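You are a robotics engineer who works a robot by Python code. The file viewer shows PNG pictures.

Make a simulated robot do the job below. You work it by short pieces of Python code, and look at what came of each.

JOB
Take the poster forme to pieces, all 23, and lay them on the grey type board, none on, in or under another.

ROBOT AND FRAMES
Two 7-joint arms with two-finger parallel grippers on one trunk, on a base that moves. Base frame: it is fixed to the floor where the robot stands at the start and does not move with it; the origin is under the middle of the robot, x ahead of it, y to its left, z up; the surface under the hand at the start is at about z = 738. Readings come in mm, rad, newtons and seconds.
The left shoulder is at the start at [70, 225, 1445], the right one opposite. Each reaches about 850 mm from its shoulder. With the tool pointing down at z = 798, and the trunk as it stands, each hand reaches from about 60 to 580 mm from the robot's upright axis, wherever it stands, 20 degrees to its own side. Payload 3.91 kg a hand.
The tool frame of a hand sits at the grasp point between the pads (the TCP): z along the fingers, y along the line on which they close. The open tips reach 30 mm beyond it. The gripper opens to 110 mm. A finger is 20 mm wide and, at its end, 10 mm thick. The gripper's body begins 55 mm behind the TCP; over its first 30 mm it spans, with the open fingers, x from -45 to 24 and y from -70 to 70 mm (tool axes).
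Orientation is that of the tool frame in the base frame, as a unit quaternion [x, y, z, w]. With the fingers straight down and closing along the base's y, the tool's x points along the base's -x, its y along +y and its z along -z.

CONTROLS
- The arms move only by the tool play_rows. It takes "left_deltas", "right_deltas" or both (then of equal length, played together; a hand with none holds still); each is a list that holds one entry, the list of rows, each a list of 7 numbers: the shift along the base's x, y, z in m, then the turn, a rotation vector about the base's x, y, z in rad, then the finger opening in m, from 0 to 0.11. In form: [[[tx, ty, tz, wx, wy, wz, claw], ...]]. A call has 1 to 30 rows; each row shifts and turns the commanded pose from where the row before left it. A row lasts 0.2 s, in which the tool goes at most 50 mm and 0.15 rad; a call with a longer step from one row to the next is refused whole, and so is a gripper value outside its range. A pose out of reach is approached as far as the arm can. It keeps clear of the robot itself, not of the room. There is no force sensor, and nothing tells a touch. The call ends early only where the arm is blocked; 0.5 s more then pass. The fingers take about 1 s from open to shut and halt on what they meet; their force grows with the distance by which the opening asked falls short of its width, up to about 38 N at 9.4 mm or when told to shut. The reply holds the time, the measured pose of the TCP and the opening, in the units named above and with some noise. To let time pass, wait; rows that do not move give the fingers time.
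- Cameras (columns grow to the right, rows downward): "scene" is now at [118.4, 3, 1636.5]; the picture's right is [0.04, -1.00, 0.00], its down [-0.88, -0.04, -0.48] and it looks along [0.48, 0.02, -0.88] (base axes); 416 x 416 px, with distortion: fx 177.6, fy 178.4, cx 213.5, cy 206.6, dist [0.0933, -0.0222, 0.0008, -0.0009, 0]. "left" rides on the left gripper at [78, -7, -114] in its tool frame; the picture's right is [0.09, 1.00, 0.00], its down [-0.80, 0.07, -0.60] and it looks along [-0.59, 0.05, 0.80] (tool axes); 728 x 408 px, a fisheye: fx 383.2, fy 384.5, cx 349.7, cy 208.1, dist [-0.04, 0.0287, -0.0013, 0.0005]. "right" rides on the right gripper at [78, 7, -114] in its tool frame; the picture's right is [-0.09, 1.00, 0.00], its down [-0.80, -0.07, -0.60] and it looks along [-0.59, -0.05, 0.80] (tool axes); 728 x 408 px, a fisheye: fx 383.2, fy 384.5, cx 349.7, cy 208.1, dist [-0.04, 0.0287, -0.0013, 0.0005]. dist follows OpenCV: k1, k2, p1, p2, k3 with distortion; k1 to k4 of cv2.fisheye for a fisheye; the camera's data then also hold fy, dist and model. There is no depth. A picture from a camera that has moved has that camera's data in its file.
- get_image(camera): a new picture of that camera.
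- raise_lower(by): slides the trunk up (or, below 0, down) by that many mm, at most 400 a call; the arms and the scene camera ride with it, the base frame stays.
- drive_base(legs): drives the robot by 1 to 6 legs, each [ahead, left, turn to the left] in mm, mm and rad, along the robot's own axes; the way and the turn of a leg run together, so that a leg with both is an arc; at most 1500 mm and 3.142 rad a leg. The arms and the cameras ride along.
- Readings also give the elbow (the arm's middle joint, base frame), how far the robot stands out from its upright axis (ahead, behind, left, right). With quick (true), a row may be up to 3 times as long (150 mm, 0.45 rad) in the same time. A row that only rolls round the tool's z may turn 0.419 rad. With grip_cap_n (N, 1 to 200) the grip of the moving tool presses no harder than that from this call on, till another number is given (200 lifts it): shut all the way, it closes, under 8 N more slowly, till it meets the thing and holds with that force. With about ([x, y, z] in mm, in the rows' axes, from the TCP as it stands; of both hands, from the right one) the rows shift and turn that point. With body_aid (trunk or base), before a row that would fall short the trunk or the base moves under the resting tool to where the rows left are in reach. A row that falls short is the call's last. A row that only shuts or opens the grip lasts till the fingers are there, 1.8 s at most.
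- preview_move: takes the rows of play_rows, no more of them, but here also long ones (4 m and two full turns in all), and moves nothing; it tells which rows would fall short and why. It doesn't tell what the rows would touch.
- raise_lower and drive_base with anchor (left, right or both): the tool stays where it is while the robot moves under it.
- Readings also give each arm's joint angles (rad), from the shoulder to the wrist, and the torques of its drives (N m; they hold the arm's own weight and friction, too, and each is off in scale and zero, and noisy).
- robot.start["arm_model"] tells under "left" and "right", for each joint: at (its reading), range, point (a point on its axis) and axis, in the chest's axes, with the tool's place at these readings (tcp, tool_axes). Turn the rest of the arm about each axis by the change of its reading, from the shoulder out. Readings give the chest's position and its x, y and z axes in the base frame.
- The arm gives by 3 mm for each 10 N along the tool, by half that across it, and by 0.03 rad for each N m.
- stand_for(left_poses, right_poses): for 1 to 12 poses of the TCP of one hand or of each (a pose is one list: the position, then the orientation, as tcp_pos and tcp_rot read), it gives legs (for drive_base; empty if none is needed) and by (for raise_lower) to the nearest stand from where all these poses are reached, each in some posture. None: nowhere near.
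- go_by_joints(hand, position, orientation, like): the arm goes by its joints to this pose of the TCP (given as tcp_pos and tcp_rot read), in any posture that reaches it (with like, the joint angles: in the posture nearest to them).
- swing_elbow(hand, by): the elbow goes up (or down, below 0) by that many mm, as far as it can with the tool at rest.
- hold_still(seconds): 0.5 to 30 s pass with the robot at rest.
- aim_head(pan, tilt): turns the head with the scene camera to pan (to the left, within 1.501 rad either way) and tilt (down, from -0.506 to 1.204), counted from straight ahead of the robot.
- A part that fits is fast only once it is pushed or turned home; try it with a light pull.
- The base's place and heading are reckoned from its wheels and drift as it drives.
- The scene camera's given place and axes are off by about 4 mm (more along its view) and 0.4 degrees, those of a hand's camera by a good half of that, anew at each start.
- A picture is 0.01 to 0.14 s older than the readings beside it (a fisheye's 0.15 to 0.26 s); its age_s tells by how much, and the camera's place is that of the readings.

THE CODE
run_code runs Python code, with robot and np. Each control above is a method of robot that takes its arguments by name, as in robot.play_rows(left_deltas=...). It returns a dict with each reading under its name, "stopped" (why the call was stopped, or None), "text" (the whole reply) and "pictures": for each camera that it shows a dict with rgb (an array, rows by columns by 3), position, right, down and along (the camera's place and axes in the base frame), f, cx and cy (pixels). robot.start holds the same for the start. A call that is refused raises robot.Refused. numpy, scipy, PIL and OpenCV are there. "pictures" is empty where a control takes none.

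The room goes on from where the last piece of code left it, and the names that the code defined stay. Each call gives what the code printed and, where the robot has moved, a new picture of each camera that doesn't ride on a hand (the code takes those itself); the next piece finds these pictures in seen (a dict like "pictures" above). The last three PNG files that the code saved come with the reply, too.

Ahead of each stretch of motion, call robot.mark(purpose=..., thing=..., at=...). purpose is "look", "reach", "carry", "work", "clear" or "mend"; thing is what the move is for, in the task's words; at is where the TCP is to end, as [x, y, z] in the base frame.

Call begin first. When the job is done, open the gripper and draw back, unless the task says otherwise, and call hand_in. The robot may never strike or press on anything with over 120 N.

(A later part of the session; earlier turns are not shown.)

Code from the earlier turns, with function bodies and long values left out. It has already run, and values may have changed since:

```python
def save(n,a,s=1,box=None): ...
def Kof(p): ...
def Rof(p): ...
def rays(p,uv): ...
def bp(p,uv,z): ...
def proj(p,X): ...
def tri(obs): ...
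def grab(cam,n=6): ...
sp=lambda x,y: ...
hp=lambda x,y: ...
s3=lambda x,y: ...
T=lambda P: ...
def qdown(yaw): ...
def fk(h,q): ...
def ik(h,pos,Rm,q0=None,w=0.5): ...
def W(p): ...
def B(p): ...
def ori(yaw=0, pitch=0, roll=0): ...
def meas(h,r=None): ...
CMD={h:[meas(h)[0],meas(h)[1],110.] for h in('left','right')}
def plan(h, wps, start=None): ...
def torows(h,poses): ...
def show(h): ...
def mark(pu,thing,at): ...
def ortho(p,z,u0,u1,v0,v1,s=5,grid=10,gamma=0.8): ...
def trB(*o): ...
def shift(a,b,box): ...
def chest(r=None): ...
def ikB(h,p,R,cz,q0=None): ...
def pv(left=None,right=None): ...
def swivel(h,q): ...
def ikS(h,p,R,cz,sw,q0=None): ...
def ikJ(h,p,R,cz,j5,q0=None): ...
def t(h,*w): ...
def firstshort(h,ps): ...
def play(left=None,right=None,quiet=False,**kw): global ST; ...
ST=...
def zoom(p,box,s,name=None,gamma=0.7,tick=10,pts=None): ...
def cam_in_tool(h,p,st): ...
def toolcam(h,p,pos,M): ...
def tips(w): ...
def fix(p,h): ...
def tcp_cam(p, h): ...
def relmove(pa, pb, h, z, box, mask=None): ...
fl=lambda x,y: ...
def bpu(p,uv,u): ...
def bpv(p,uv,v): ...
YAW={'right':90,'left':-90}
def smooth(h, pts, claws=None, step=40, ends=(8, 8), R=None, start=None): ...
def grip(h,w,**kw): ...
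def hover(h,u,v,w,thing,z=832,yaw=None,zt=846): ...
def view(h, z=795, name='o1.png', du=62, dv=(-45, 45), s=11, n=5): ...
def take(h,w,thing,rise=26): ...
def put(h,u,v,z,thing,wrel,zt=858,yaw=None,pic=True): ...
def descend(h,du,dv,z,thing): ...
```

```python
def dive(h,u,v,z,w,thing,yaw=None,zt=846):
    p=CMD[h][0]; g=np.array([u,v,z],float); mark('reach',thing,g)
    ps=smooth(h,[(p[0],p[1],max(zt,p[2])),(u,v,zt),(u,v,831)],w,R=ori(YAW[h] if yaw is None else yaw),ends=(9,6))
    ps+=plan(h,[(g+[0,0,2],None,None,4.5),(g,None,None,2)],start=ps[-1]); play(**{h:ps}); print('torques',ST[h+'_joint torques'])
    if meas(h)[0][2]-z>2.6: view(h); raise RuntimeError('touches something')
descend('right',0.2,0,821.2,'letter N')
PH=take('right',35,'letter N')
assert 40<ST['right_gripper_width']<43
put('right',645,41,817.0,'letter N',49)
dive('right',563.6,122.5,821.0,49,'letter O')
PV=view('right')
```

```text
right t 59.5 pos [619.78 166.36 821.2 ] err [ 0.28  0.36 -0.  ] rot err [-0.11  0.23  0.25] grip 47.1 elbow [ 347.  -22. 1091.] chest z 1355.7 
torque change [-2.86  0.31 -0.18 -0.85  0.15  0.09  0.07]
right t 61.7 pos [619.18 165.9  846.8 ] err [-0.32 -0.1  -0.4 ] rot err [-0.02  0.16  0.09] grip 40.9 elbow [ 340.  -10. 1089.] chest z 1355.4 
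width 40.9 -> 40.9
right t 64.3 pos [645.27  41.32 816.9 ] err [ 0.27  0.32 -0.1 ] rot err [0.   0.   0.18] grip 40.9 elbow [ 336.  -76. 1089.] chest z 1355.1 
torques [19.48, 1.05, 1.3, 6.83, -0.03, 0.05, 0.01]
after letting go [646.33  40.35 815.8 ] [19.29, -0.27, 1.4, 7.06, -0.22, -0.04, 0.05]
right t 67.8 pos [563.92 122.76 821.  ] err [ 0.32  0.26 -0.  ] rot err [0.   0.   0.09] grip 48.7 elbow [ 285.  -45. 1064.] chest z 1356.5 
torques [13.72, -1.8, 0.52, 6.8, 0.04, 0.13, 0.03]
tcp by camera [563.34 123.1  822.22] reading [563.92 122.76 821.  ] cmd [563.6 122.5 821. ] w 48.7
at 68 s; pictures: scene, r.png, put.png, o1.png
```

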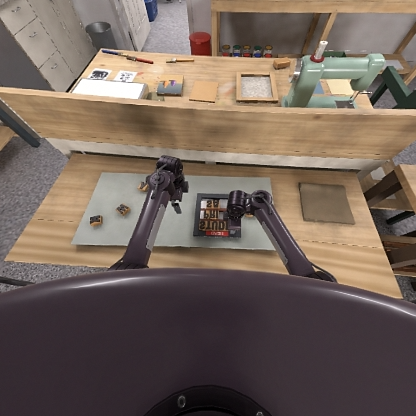

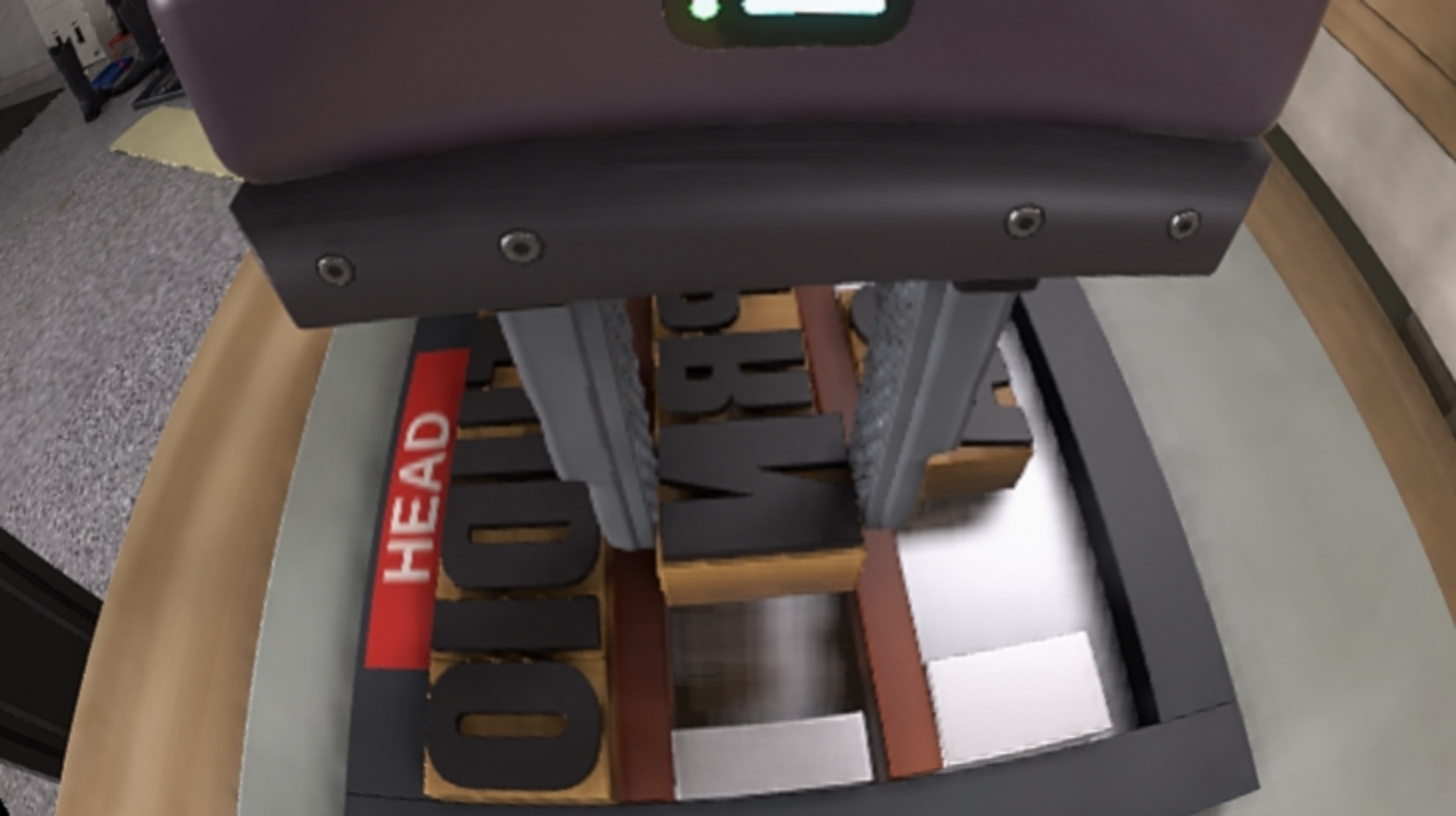

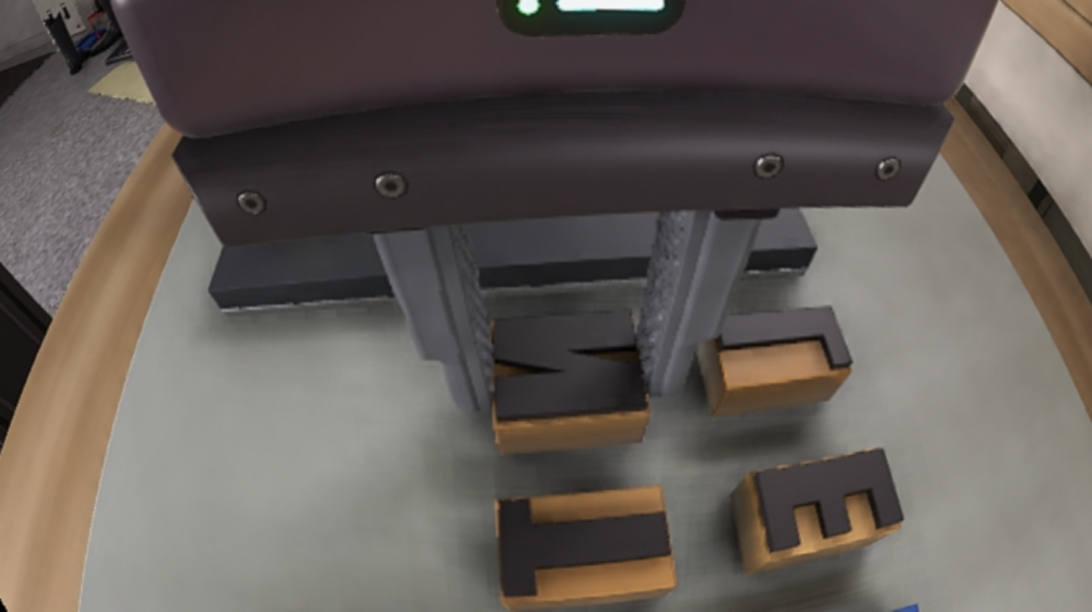

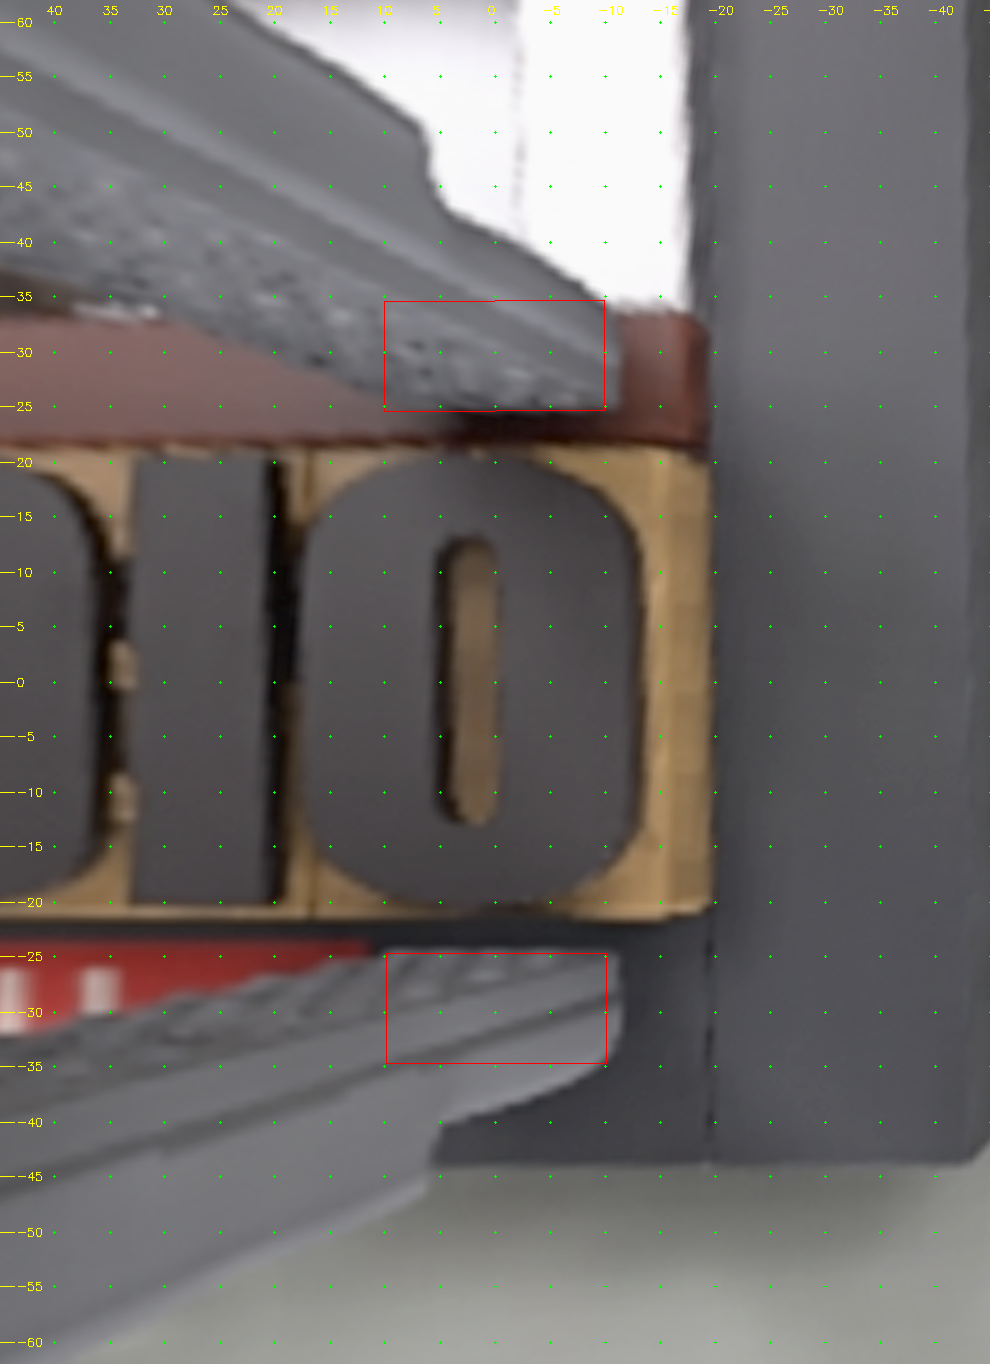

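```python
def held(h,lo=40,hi=43): assert lo<ST[h+'_gripper_width']<hi, ST[h+'_gripper_width']
PH=take('right',35,'letter O'); held('right')
put('right',580,-10,816.8,'letter O',49,pic=False)
dive('right',563.8,169.5,821.0,49,'letter D')
PH=take('right',35,'letter D'); held('right')
put('right',580,41,816.8,'letter D',49)
dive('right',563.7,147,821.0,49,'letter I of STUDIO')
PV=view('right')
```

```text
right t 70.1 pos [563.71 124.05 847.2 ] err [0.11 1.55 0.2 ] rot err [-0.09  0.07  0.25] grip 41.0 elbow [ 275.  -27. 1064.] chest z 1356.4 
width 41.0 -> 41.0
right t 73.0 pos [580.58  -9.92 817.5 ] err [0.58 0.08 0.7 ] rot err [-0.09  0.07  0.25] grip 41.0 elbow [ 258.  -77. 1064.] chest z 1356.3 
torques [13.91, 2.82, 0.79, 6.36, 0.12, 0.04, -0.04]
after letting go [579.54  -9.87 814.9 ] [14.89, 1.25, 0.96, 6.92, -0.18, -0.06, -0.01]
right t 76.7 pos [566.05 170.78 821.6 ] err [2.25 1.28 0.6 ] rot err [ 0.11 -0.23  0.09] grip 49.1 elbow [ 289.  -26. 1066.] chest z 1354.1 
torques [13.53, -2.63, 0.8, 6.38, 0.11, -0.11, 0.01]
right t 78.8 pos [562.29 168.92 845.1 ] err [-1.51 -0.58 -1.9 ] rot err [-0.04  0.32  0.25] grip 41.0 elbow [ 280.  -14. 1066.] chest z 1355.8 
width 41.0 -> 41.0
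right t 81.4 pos [581.99  40.19 816.8 ] err [ 1.99 -0.81 -0.  ] rot err [-0.04  0.32  0.25] grip 41.0 elbow [ 268.  -62. 1060.] chest z 1356.0 
torques [14.34, 0.69, 0.43, 6.64, 0.03, 0.09, 0.07]
after letting go [581.07  41.81 816.4 ] [15.22, -0.6, 0.77, 7.19, -0.12, -0.01, 0.0]
right t 85.0 pos [563.86 146.34 821.7 ] err [ 0.16 -0.66  0.7 ] rot err [-0.07 -0.09  0.25] grip 48.9 elbow [ 282.  -35. 1063.] chest z 1355.6 
torques [12.51, -2.27, 0.33, 6.35, 0.09, 0.0, 0.09]
tcp by camera [565.03 147.04 822.48] reading [563.86 146.34 821.7 ] cmd [563.7 147.  821. ] w 48.9
at 85 s; pictures: scene, r.png, put.png, o1.png
```

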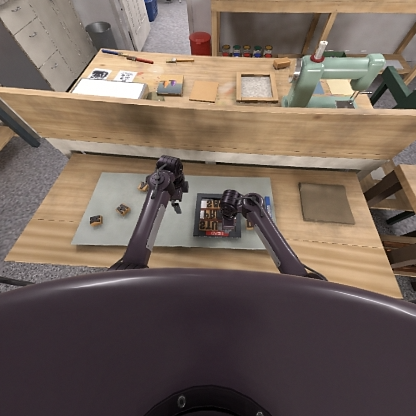

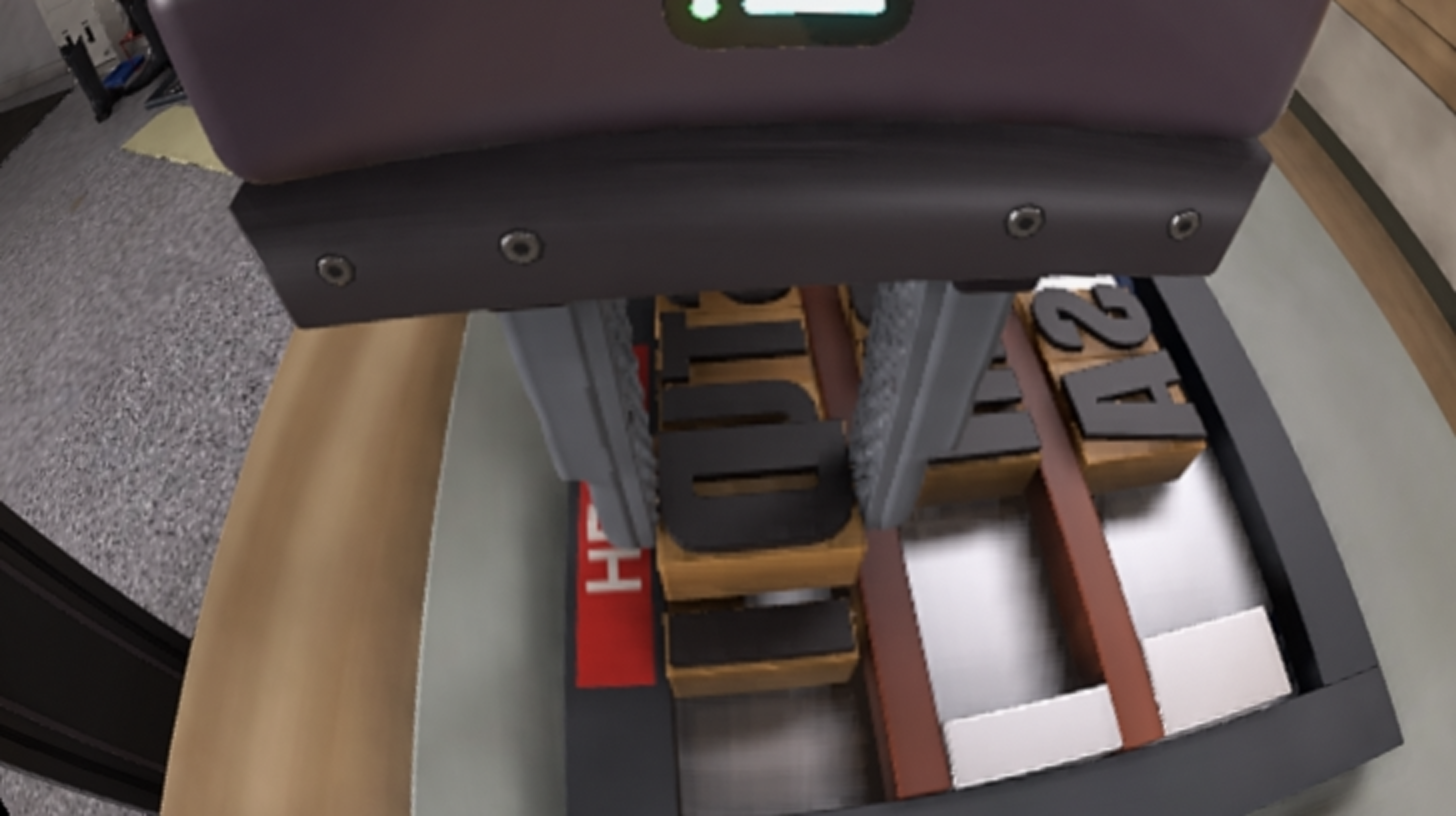

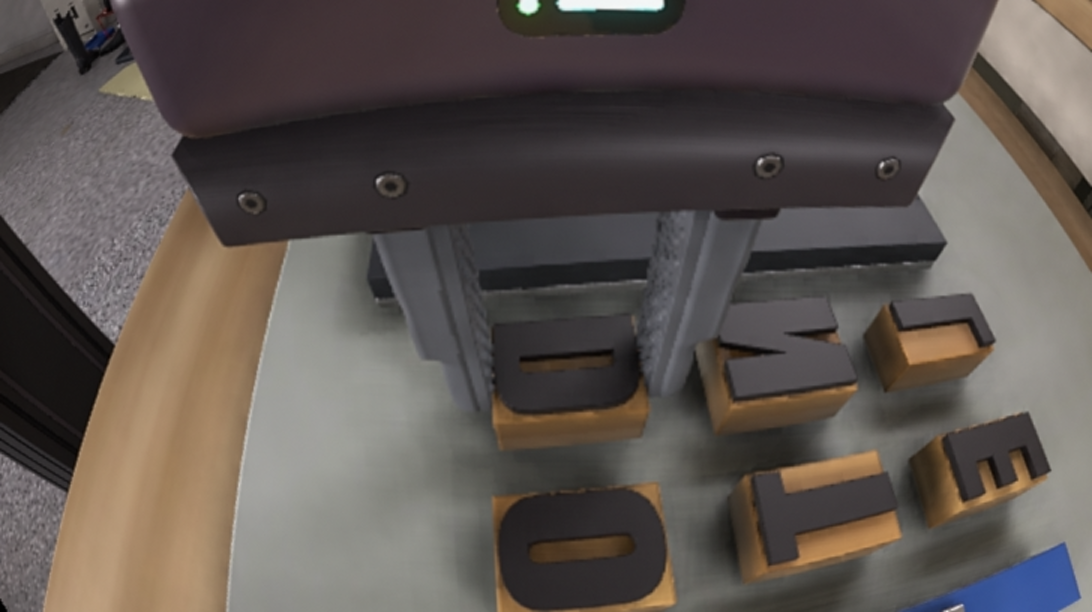

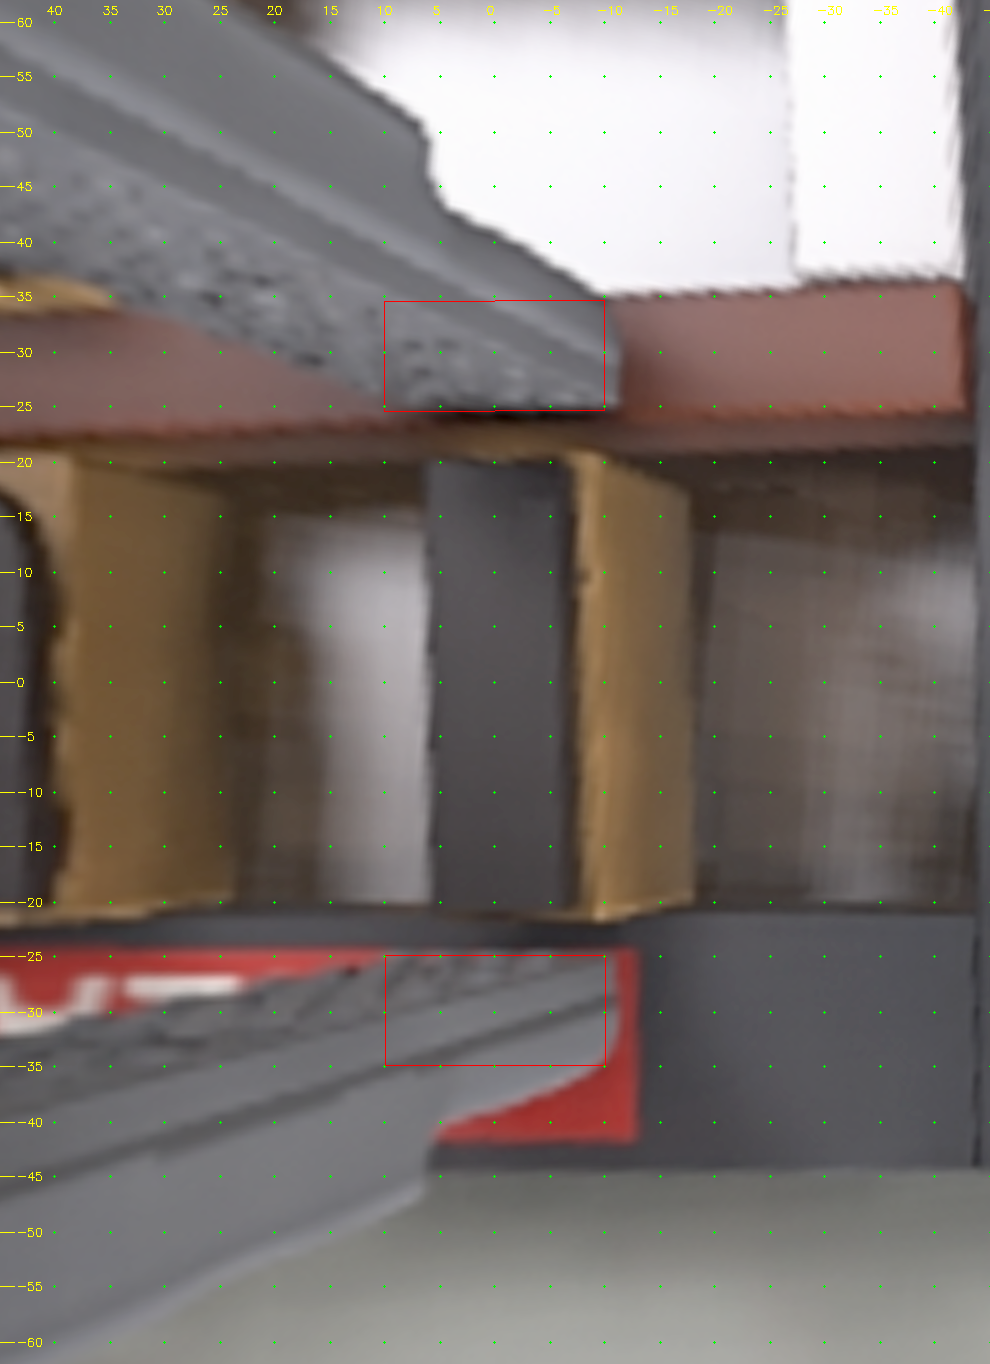

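```python
PH=take('right',35,'letter I of STUDIO'); held('right')
put('right',515,46,816.8,'letter I of STUDIO',49)
def away(h,z,thing,dv=0):
    g=CMD[h][0]+[0,dv,0]; g[2]=z; mark('clear',thing,g); p=CMD[h][0]
    play(**{h:plan(h,[(p+[0,0,10],None,None,10),(g,None,None,15)])})
away('right',850,'letter I of STUDIO')
g=np.array([672.8,233,831.]); mark('reach','letter S of SALE',g)
ps=smooth('left',[(672.8,233,850),g],47,ends=(12,5),step=30)
for i in range(len(ps)): ps[i]=(ps[i][0],ps[i][1],max(47,110-21*(i+1)))
play(left=ps)
PV=view('left'); save('r.png',PV['rgb'][::-1,::-1],2)
```

```text
right t 87.2 pos [564.56 147.24 846.  ] err [ 0.86  0.24 -1.  ] rot err [-0.02  0.16  0.25] grip 40.9 elbow [ 271.  -21. 1063.] chest z 1355.5 
width 40.9 -> 40.9
right t 89.6 pos [515.6   46.21 816.4 ] err [ 0.6   0.21 -0.4 ] rot err [0.   0.   0.25] grip 40.9 elbow [ 209.  -74. 1058.] chest z 1356.7 
torques [8.95, 0.65, 0.3, 6.37, -0.05, 0.14, 0.07]
after letting go [515.7   47.48 815.5 ] [9.74, -0.52, 0.89, 7.35, -0.18, -0.05, -0.03]
right t 91.5 pos [514.    47.67 848.8 ] err [-1.    1.67 -1.2 ] rot err [0.07 0.09 0.25] grip 49.2 elbow [ 198.  -30. 1055.] chest z 1356.6 
left t 94.2 pos [672.18 232.28 831.8 ] err [-0.62 -0.72  0.8 ] rot err [ 0.16  0.02 -0.07] grip 47.4 elbow [ 341.  364. 1095.] chest z 1355.5 
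tcp by camera [672.17 231.65 831.25] reading [672.18 232.28 831.8 ] cmd [672.8 233.  831. ] w 47.4
at 94 s; pictures: scene, put.png, o1.png, r.png
```

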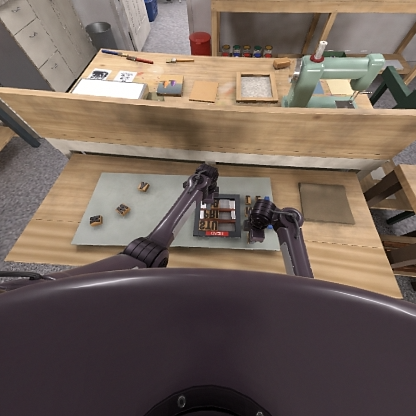

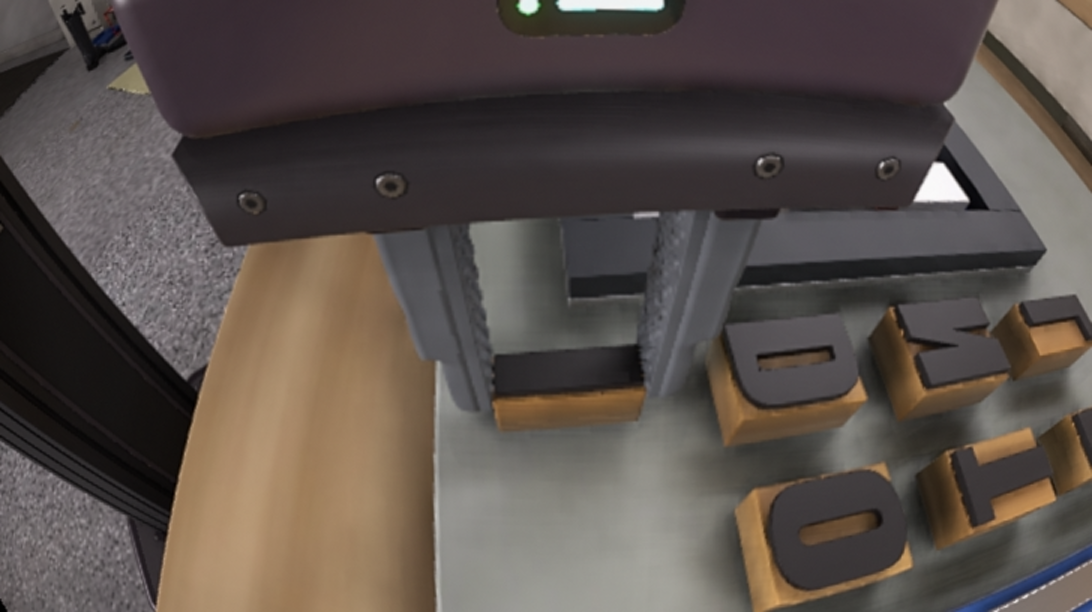

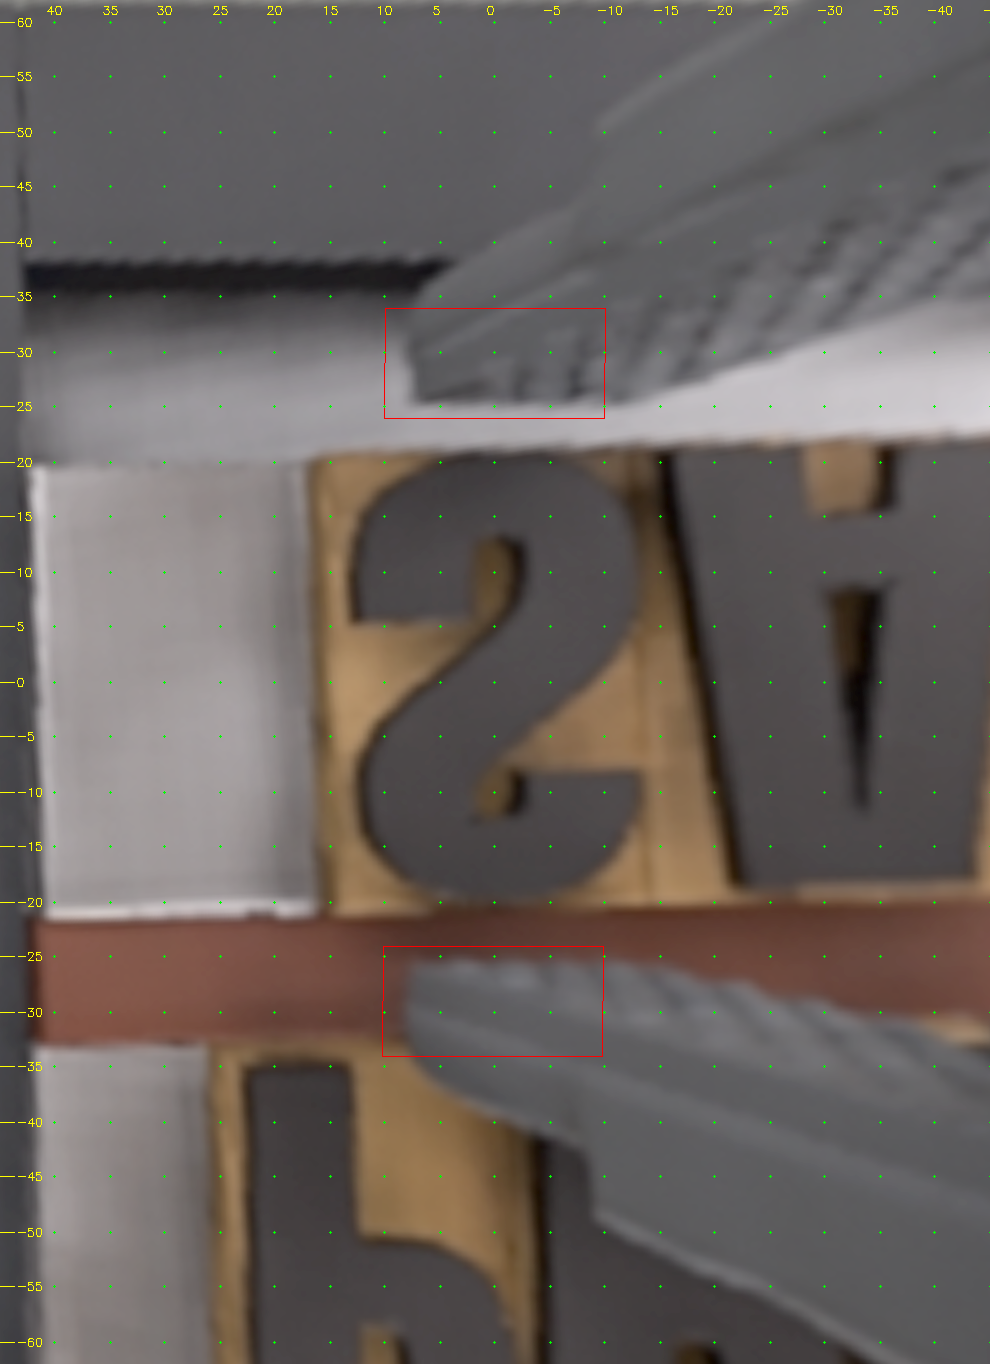

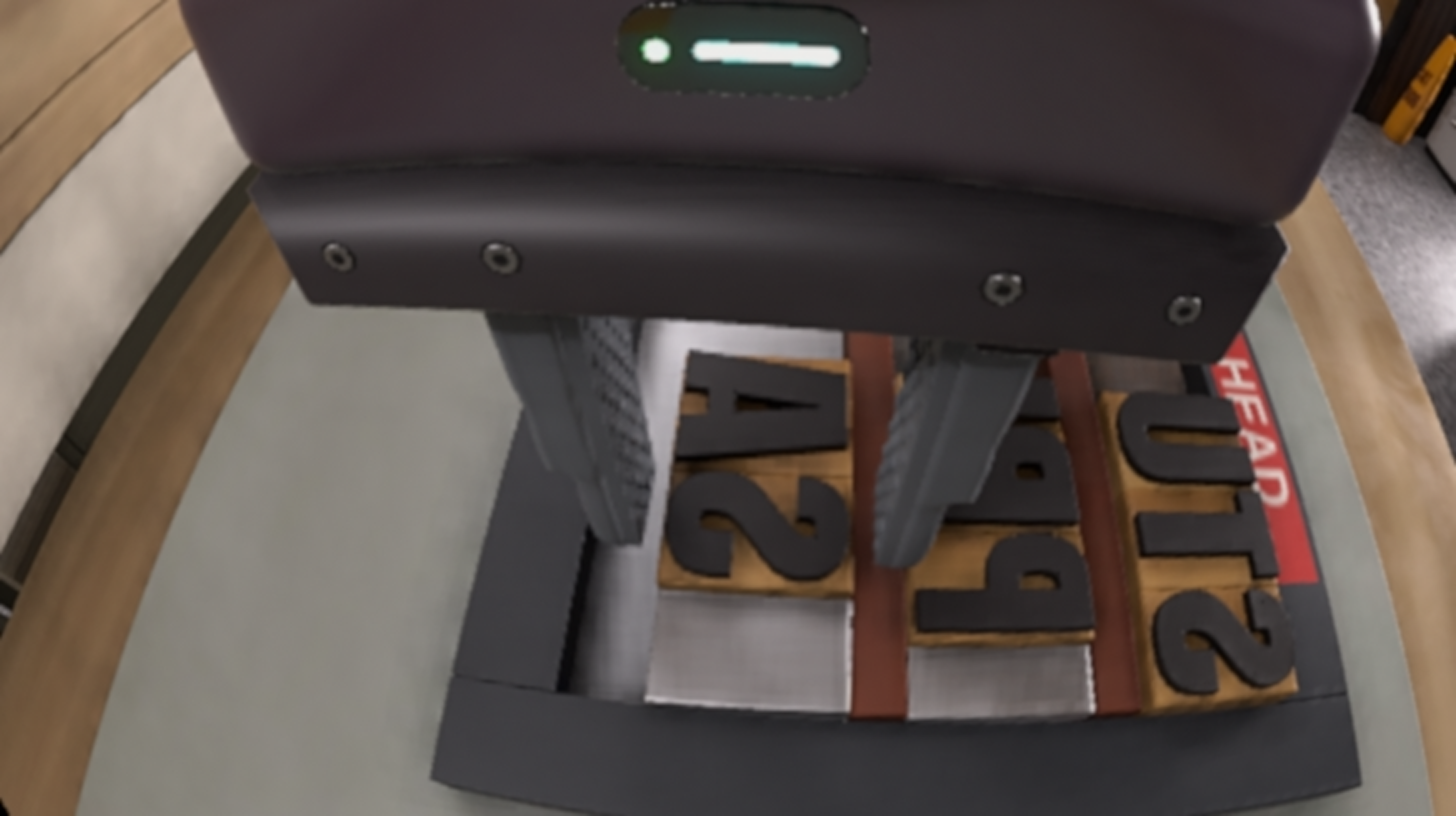

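```python
descend('left',1.8,0.5,821.0,'letter S of SALE')
PH=take('left',35,'letter S of SALE'); held('left')
put('left',650,428,816.8,'letter S of SALE',47)
hover('left',675.4,202,47,'letter A',z=831)
PV=view('left')
```

```text
left t 95.6 pos [675.22 232.1  824.9 ] err [ 0.62 -1.4   3.9 ] rot err [ 0.14  0.18 -0.23] grip 47.5 elbow [ 345.  361. 1097.] chest z 1355.6 
torque change [-3.55  0.62 -0.13 -2.9  -0.07  0.13 -0.01]
tcp by camera [676.29 233.49 825.22] reading [675.22 232.1  824.9 ] cmd [674.6 233.5 821. ] w 47.5
Traceback (most recent call last):
  File "code40", line 2, in <module>
    descend('left',1.8,0.5,821.0,'letter S of SALE')
    ~~~~~~~^^^^^^^^^^^^^^^^^^^^^^^^^^^^^^^^^^^^^^^^^
  File "code35", line 7, in descend
    view(h); raise RuntimeError('touches something')
             ^^^^^^^^^^^^^^^^^^^^^^^^^^^^^^^^^^^^^^^
RuntimeError: touches something
at 96 s; pictures: scene, o1.png
```

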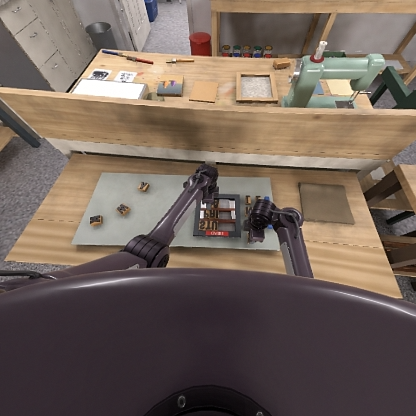

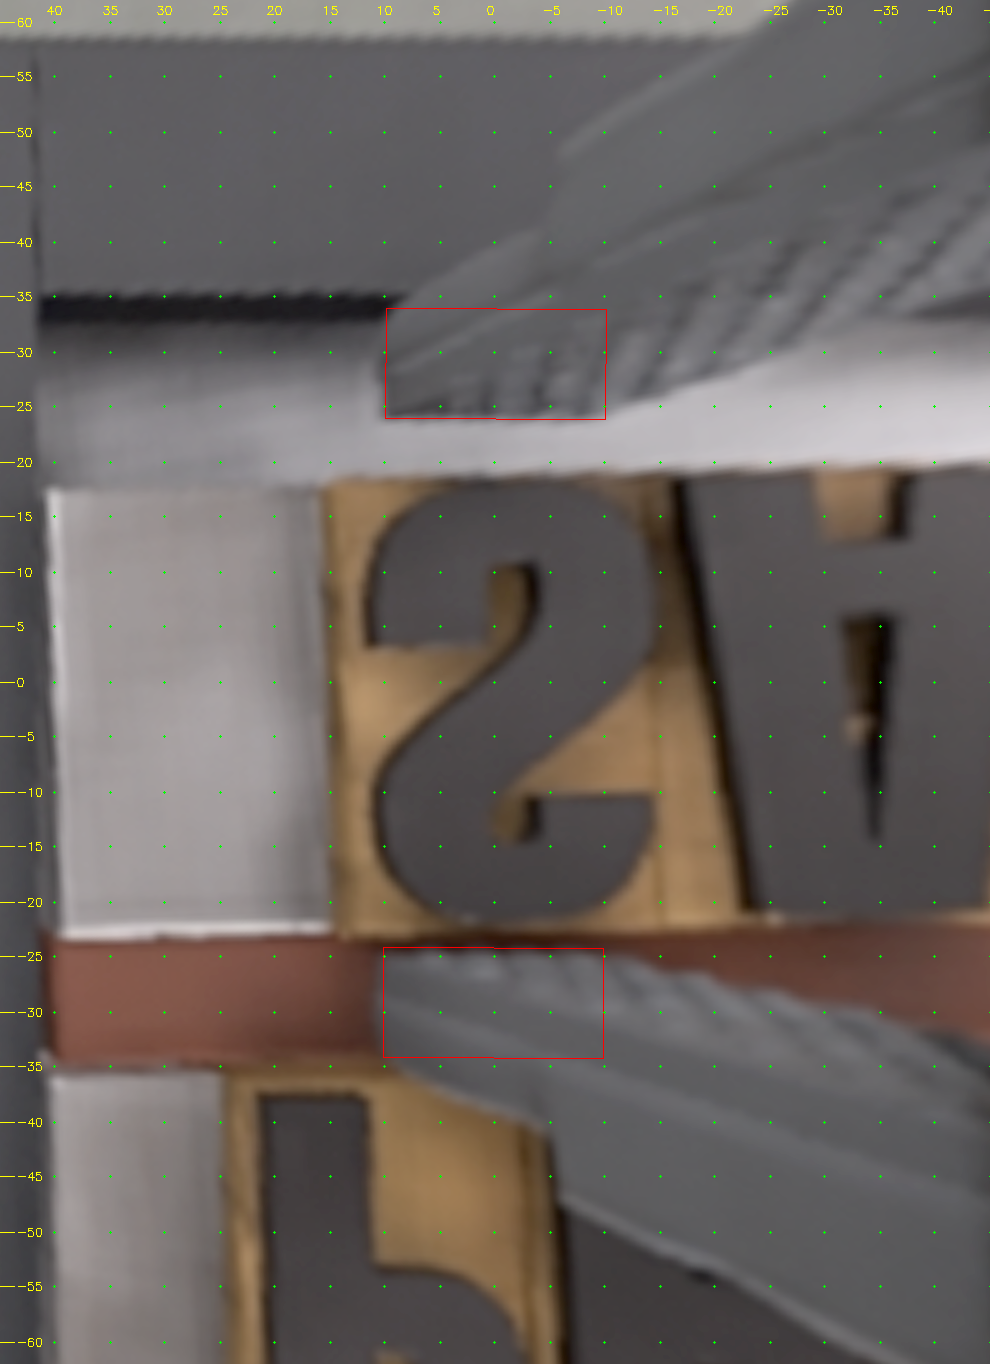

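```python
mark('mend','letter S of SALE',(674.6,235,827))
play(left=plan('left',[((674.6,233.5,826),None,None,5),((674.6,235,827),ori(-88.6),None,5)]))
PV=view('left',du=45,dv=(-50,45),s=14); print(ST['left_joint torques'])
```

```text
left t 96.4 pos [675.59 235.18 827.2 ] err [0.99 0.18 0.2 ] rot err [ 0.25 -0.05 -0.  ] grip 47.4 elbow [ 344.  363. 1098.] chest z 1356.1 
tcp by camera [675.43 235.51 826.58] reading [675.59 235.18 827.2 ] cmd [674.6 235.  827. ] w 47.4
[12.7, -4.62, -0.1, 9.02, 0.01, 0.13, 0.02]
at 96 s; pictures: scene, o1.png
```

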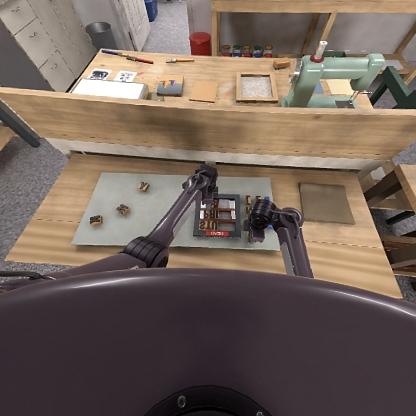

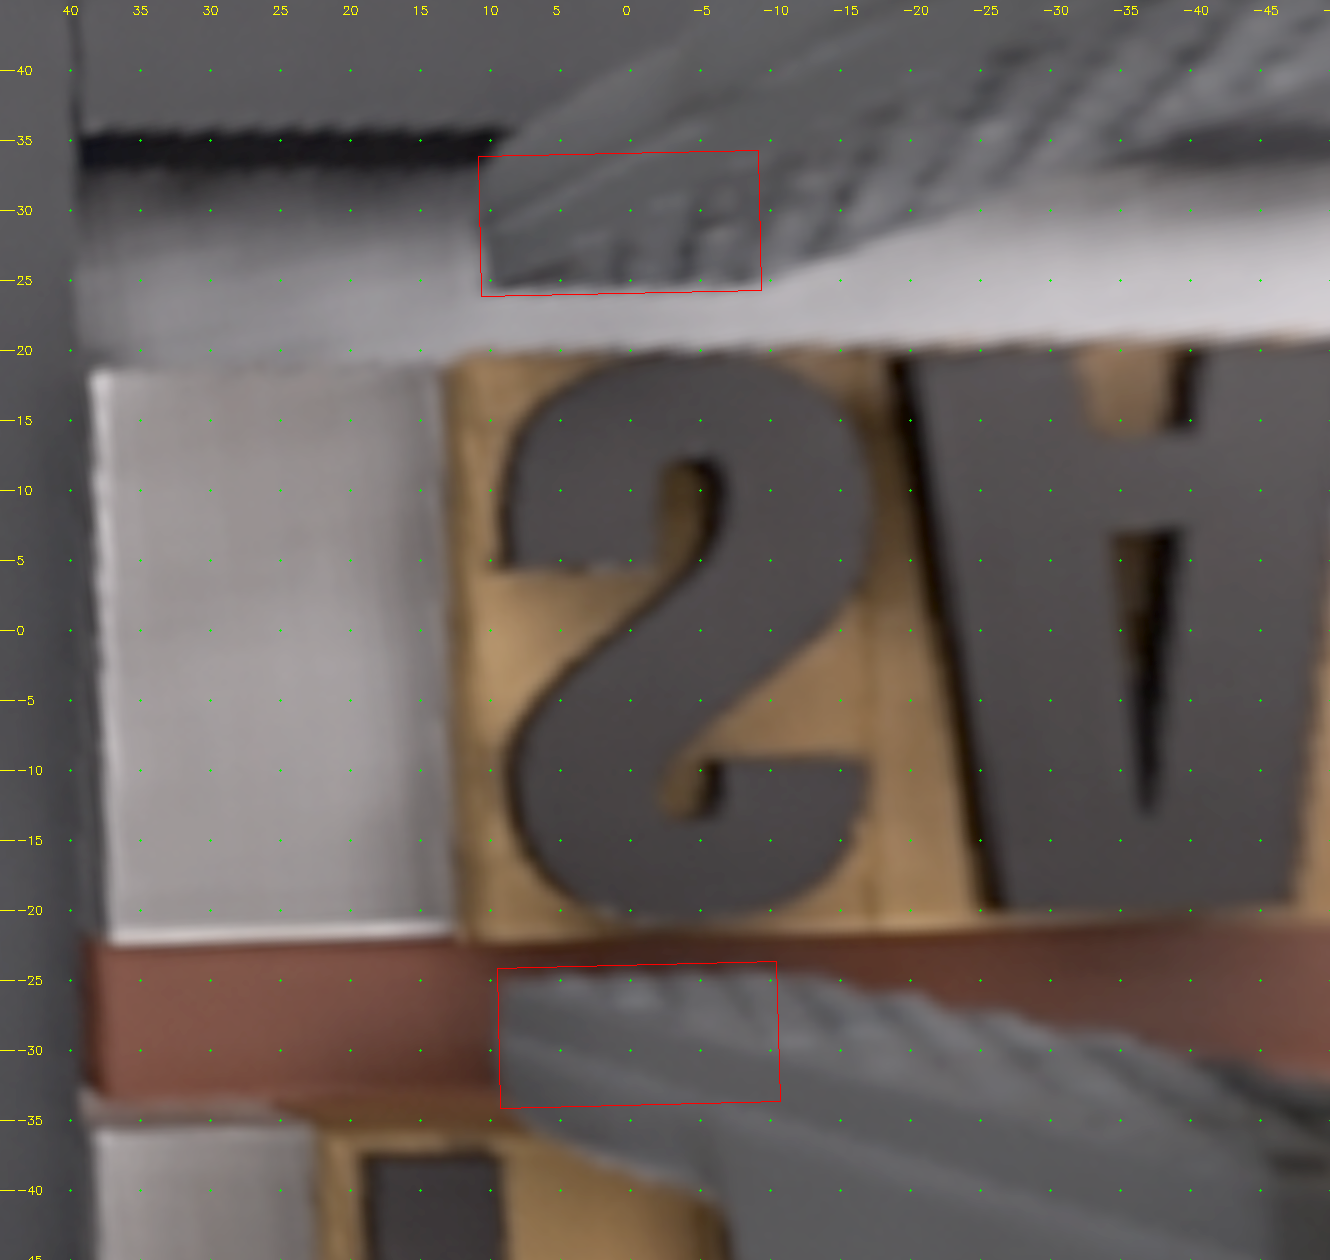

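```python
g=CMD['left'][0]+[0.4,6.5,0]; mark('reach','letter S of SALE',(g[0],g[1],821))
t0=np.array(ST['left_joint torques'])
play(left=plan('left',[(g,None,None,4),((g[0],g[1],821.0),None,None,2)])); print(np.array(ST['left_joint torques'])-t0)
PV=view('left',du=45,dv=(-50,45),s=14)
```

```text
left t 97.7 pos [675.7  241.39 822.5 ] err [ 0.7  -0.11  1.5 ] rot err [ 0.18 -0.14 -0.09] grip 47.4 elbow [ 343.  365. 1097.] chest z 1356.2 
[-0.05  0.49  0.75 -1.19 -0.06  0.09 -0.06]
tcp by camera [674.97 240.43 822.01] reading [675.7  241.39 822.5 ] cmd [675.  241.5 821. ] w 47.4
at 98 s; pictures: scene, o1.png
```

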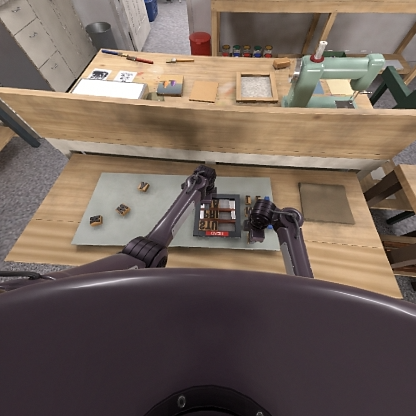

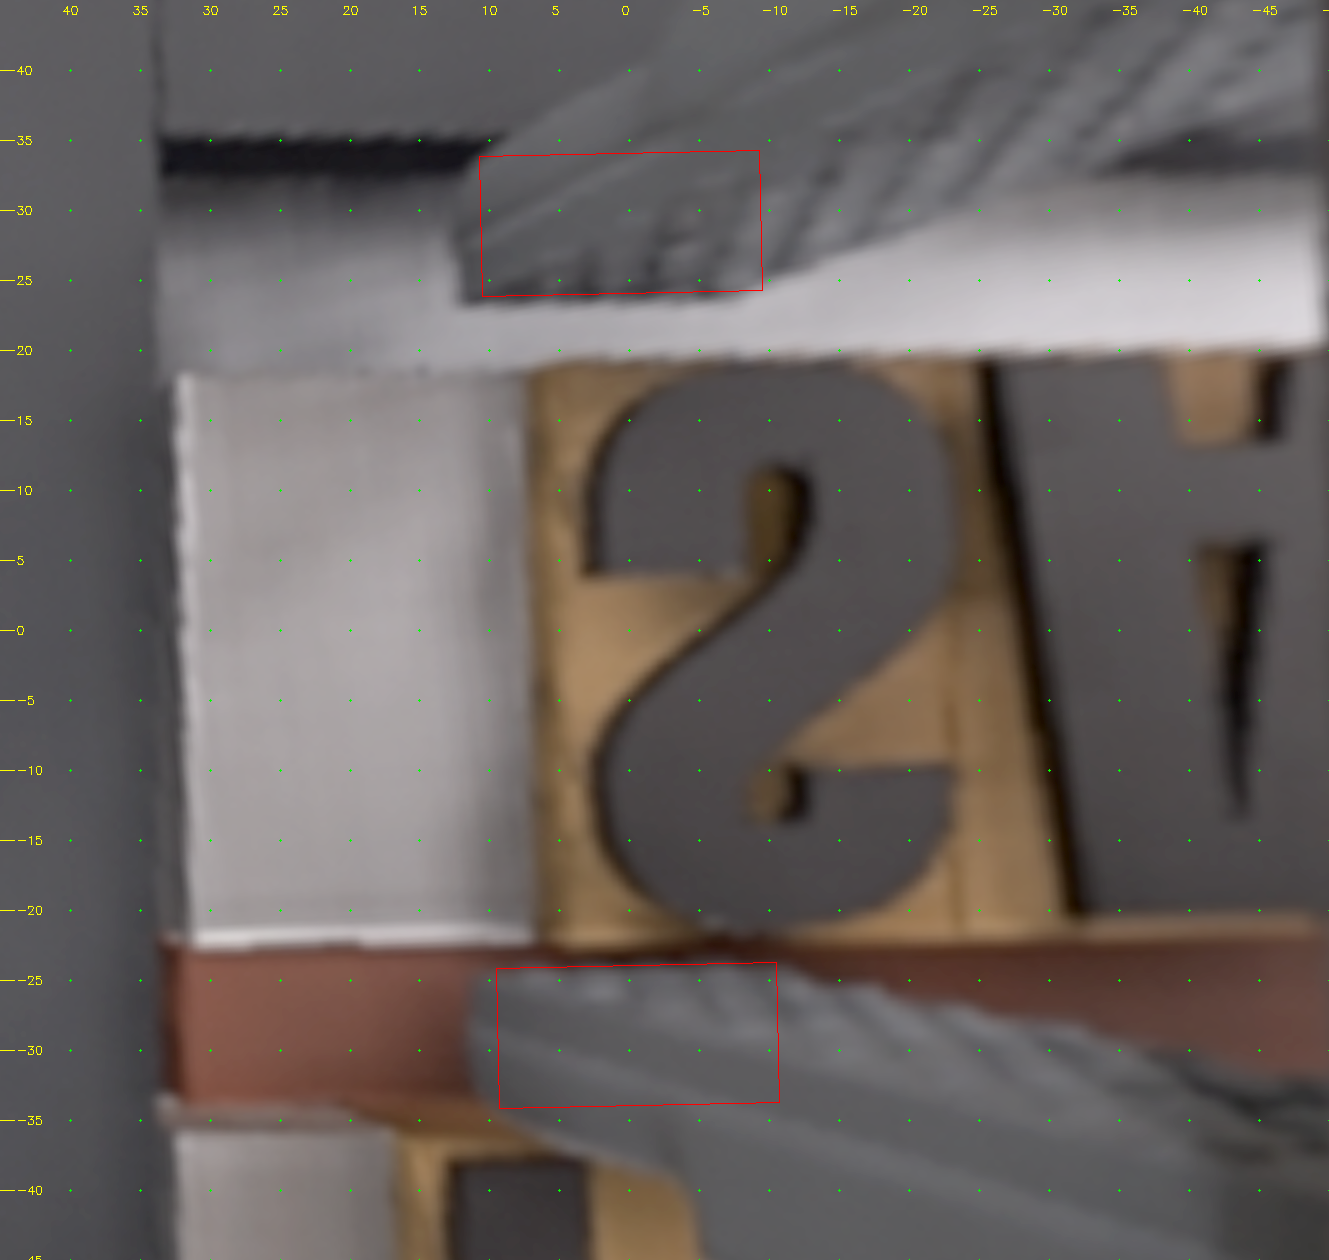

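```python
play(left=plan('left',[(CMD['left'][0]+[0,0,-0.7],None,None,2)]))
PH=take('left',35,'letter S of SALE'); held('left')
put('left',650,437,816.3,'letter S of SALE',47)
hover('left',675.8,200,47,'letter A',z=830.5,yaw=-88.6)
PV=view('left',du=45,dv=(-50,45),s=14)
```

```text
left t 98.0 pos [675.8  241.41 822.5 ] err [ 0.8  -0.09  2.2 ] rot err [ 0.16  0.02 -0.  ] grip 47.6 elbow [ 343.  364. 1095.] chest z 1356.3 
left t 100.4 pos [674.2  242.05 845.7 ] err [-0.8   0.55 -0.6 ] rot err [ 0.05  0.25 -0.  ] grip 40.9 elbow [ 338.  365. 1092.] chest z 1356.2 
width 40.9 -> 40.9
left t 103.1 pos [650.38 437.76 817.9 ] err [0.38 0.76 1.6 ] rot err [-0.09  0.07  0.09] grip 40.9 elbow [ 292.  429. 1069.] chest z 1356.0 
torques [10.46, 2.08, 1.15, 7.25, 0.03, 0.12, -0.04]
after letting go [649.78 437.71 815.7 ] [11.41, 0.98, 0.19, 8.76, 0.02, 0.0, 0.07]
left t 108.7 pos [676.14 200.91 830.8 ] err [0.34 0.91 0.3 ] rot err [0.14 0.18 0.16] grip 46.9 elbow [ 363.  355. 1104.] chest z 1356.1 
tcp by camera [676.53 201.48 830.08] reading [676.14 200.91 830.8 ] cmd [675.8 200.  830.5] w 46.9
at 109 s; pictures: scene, r.png, put.png, o1.png
```

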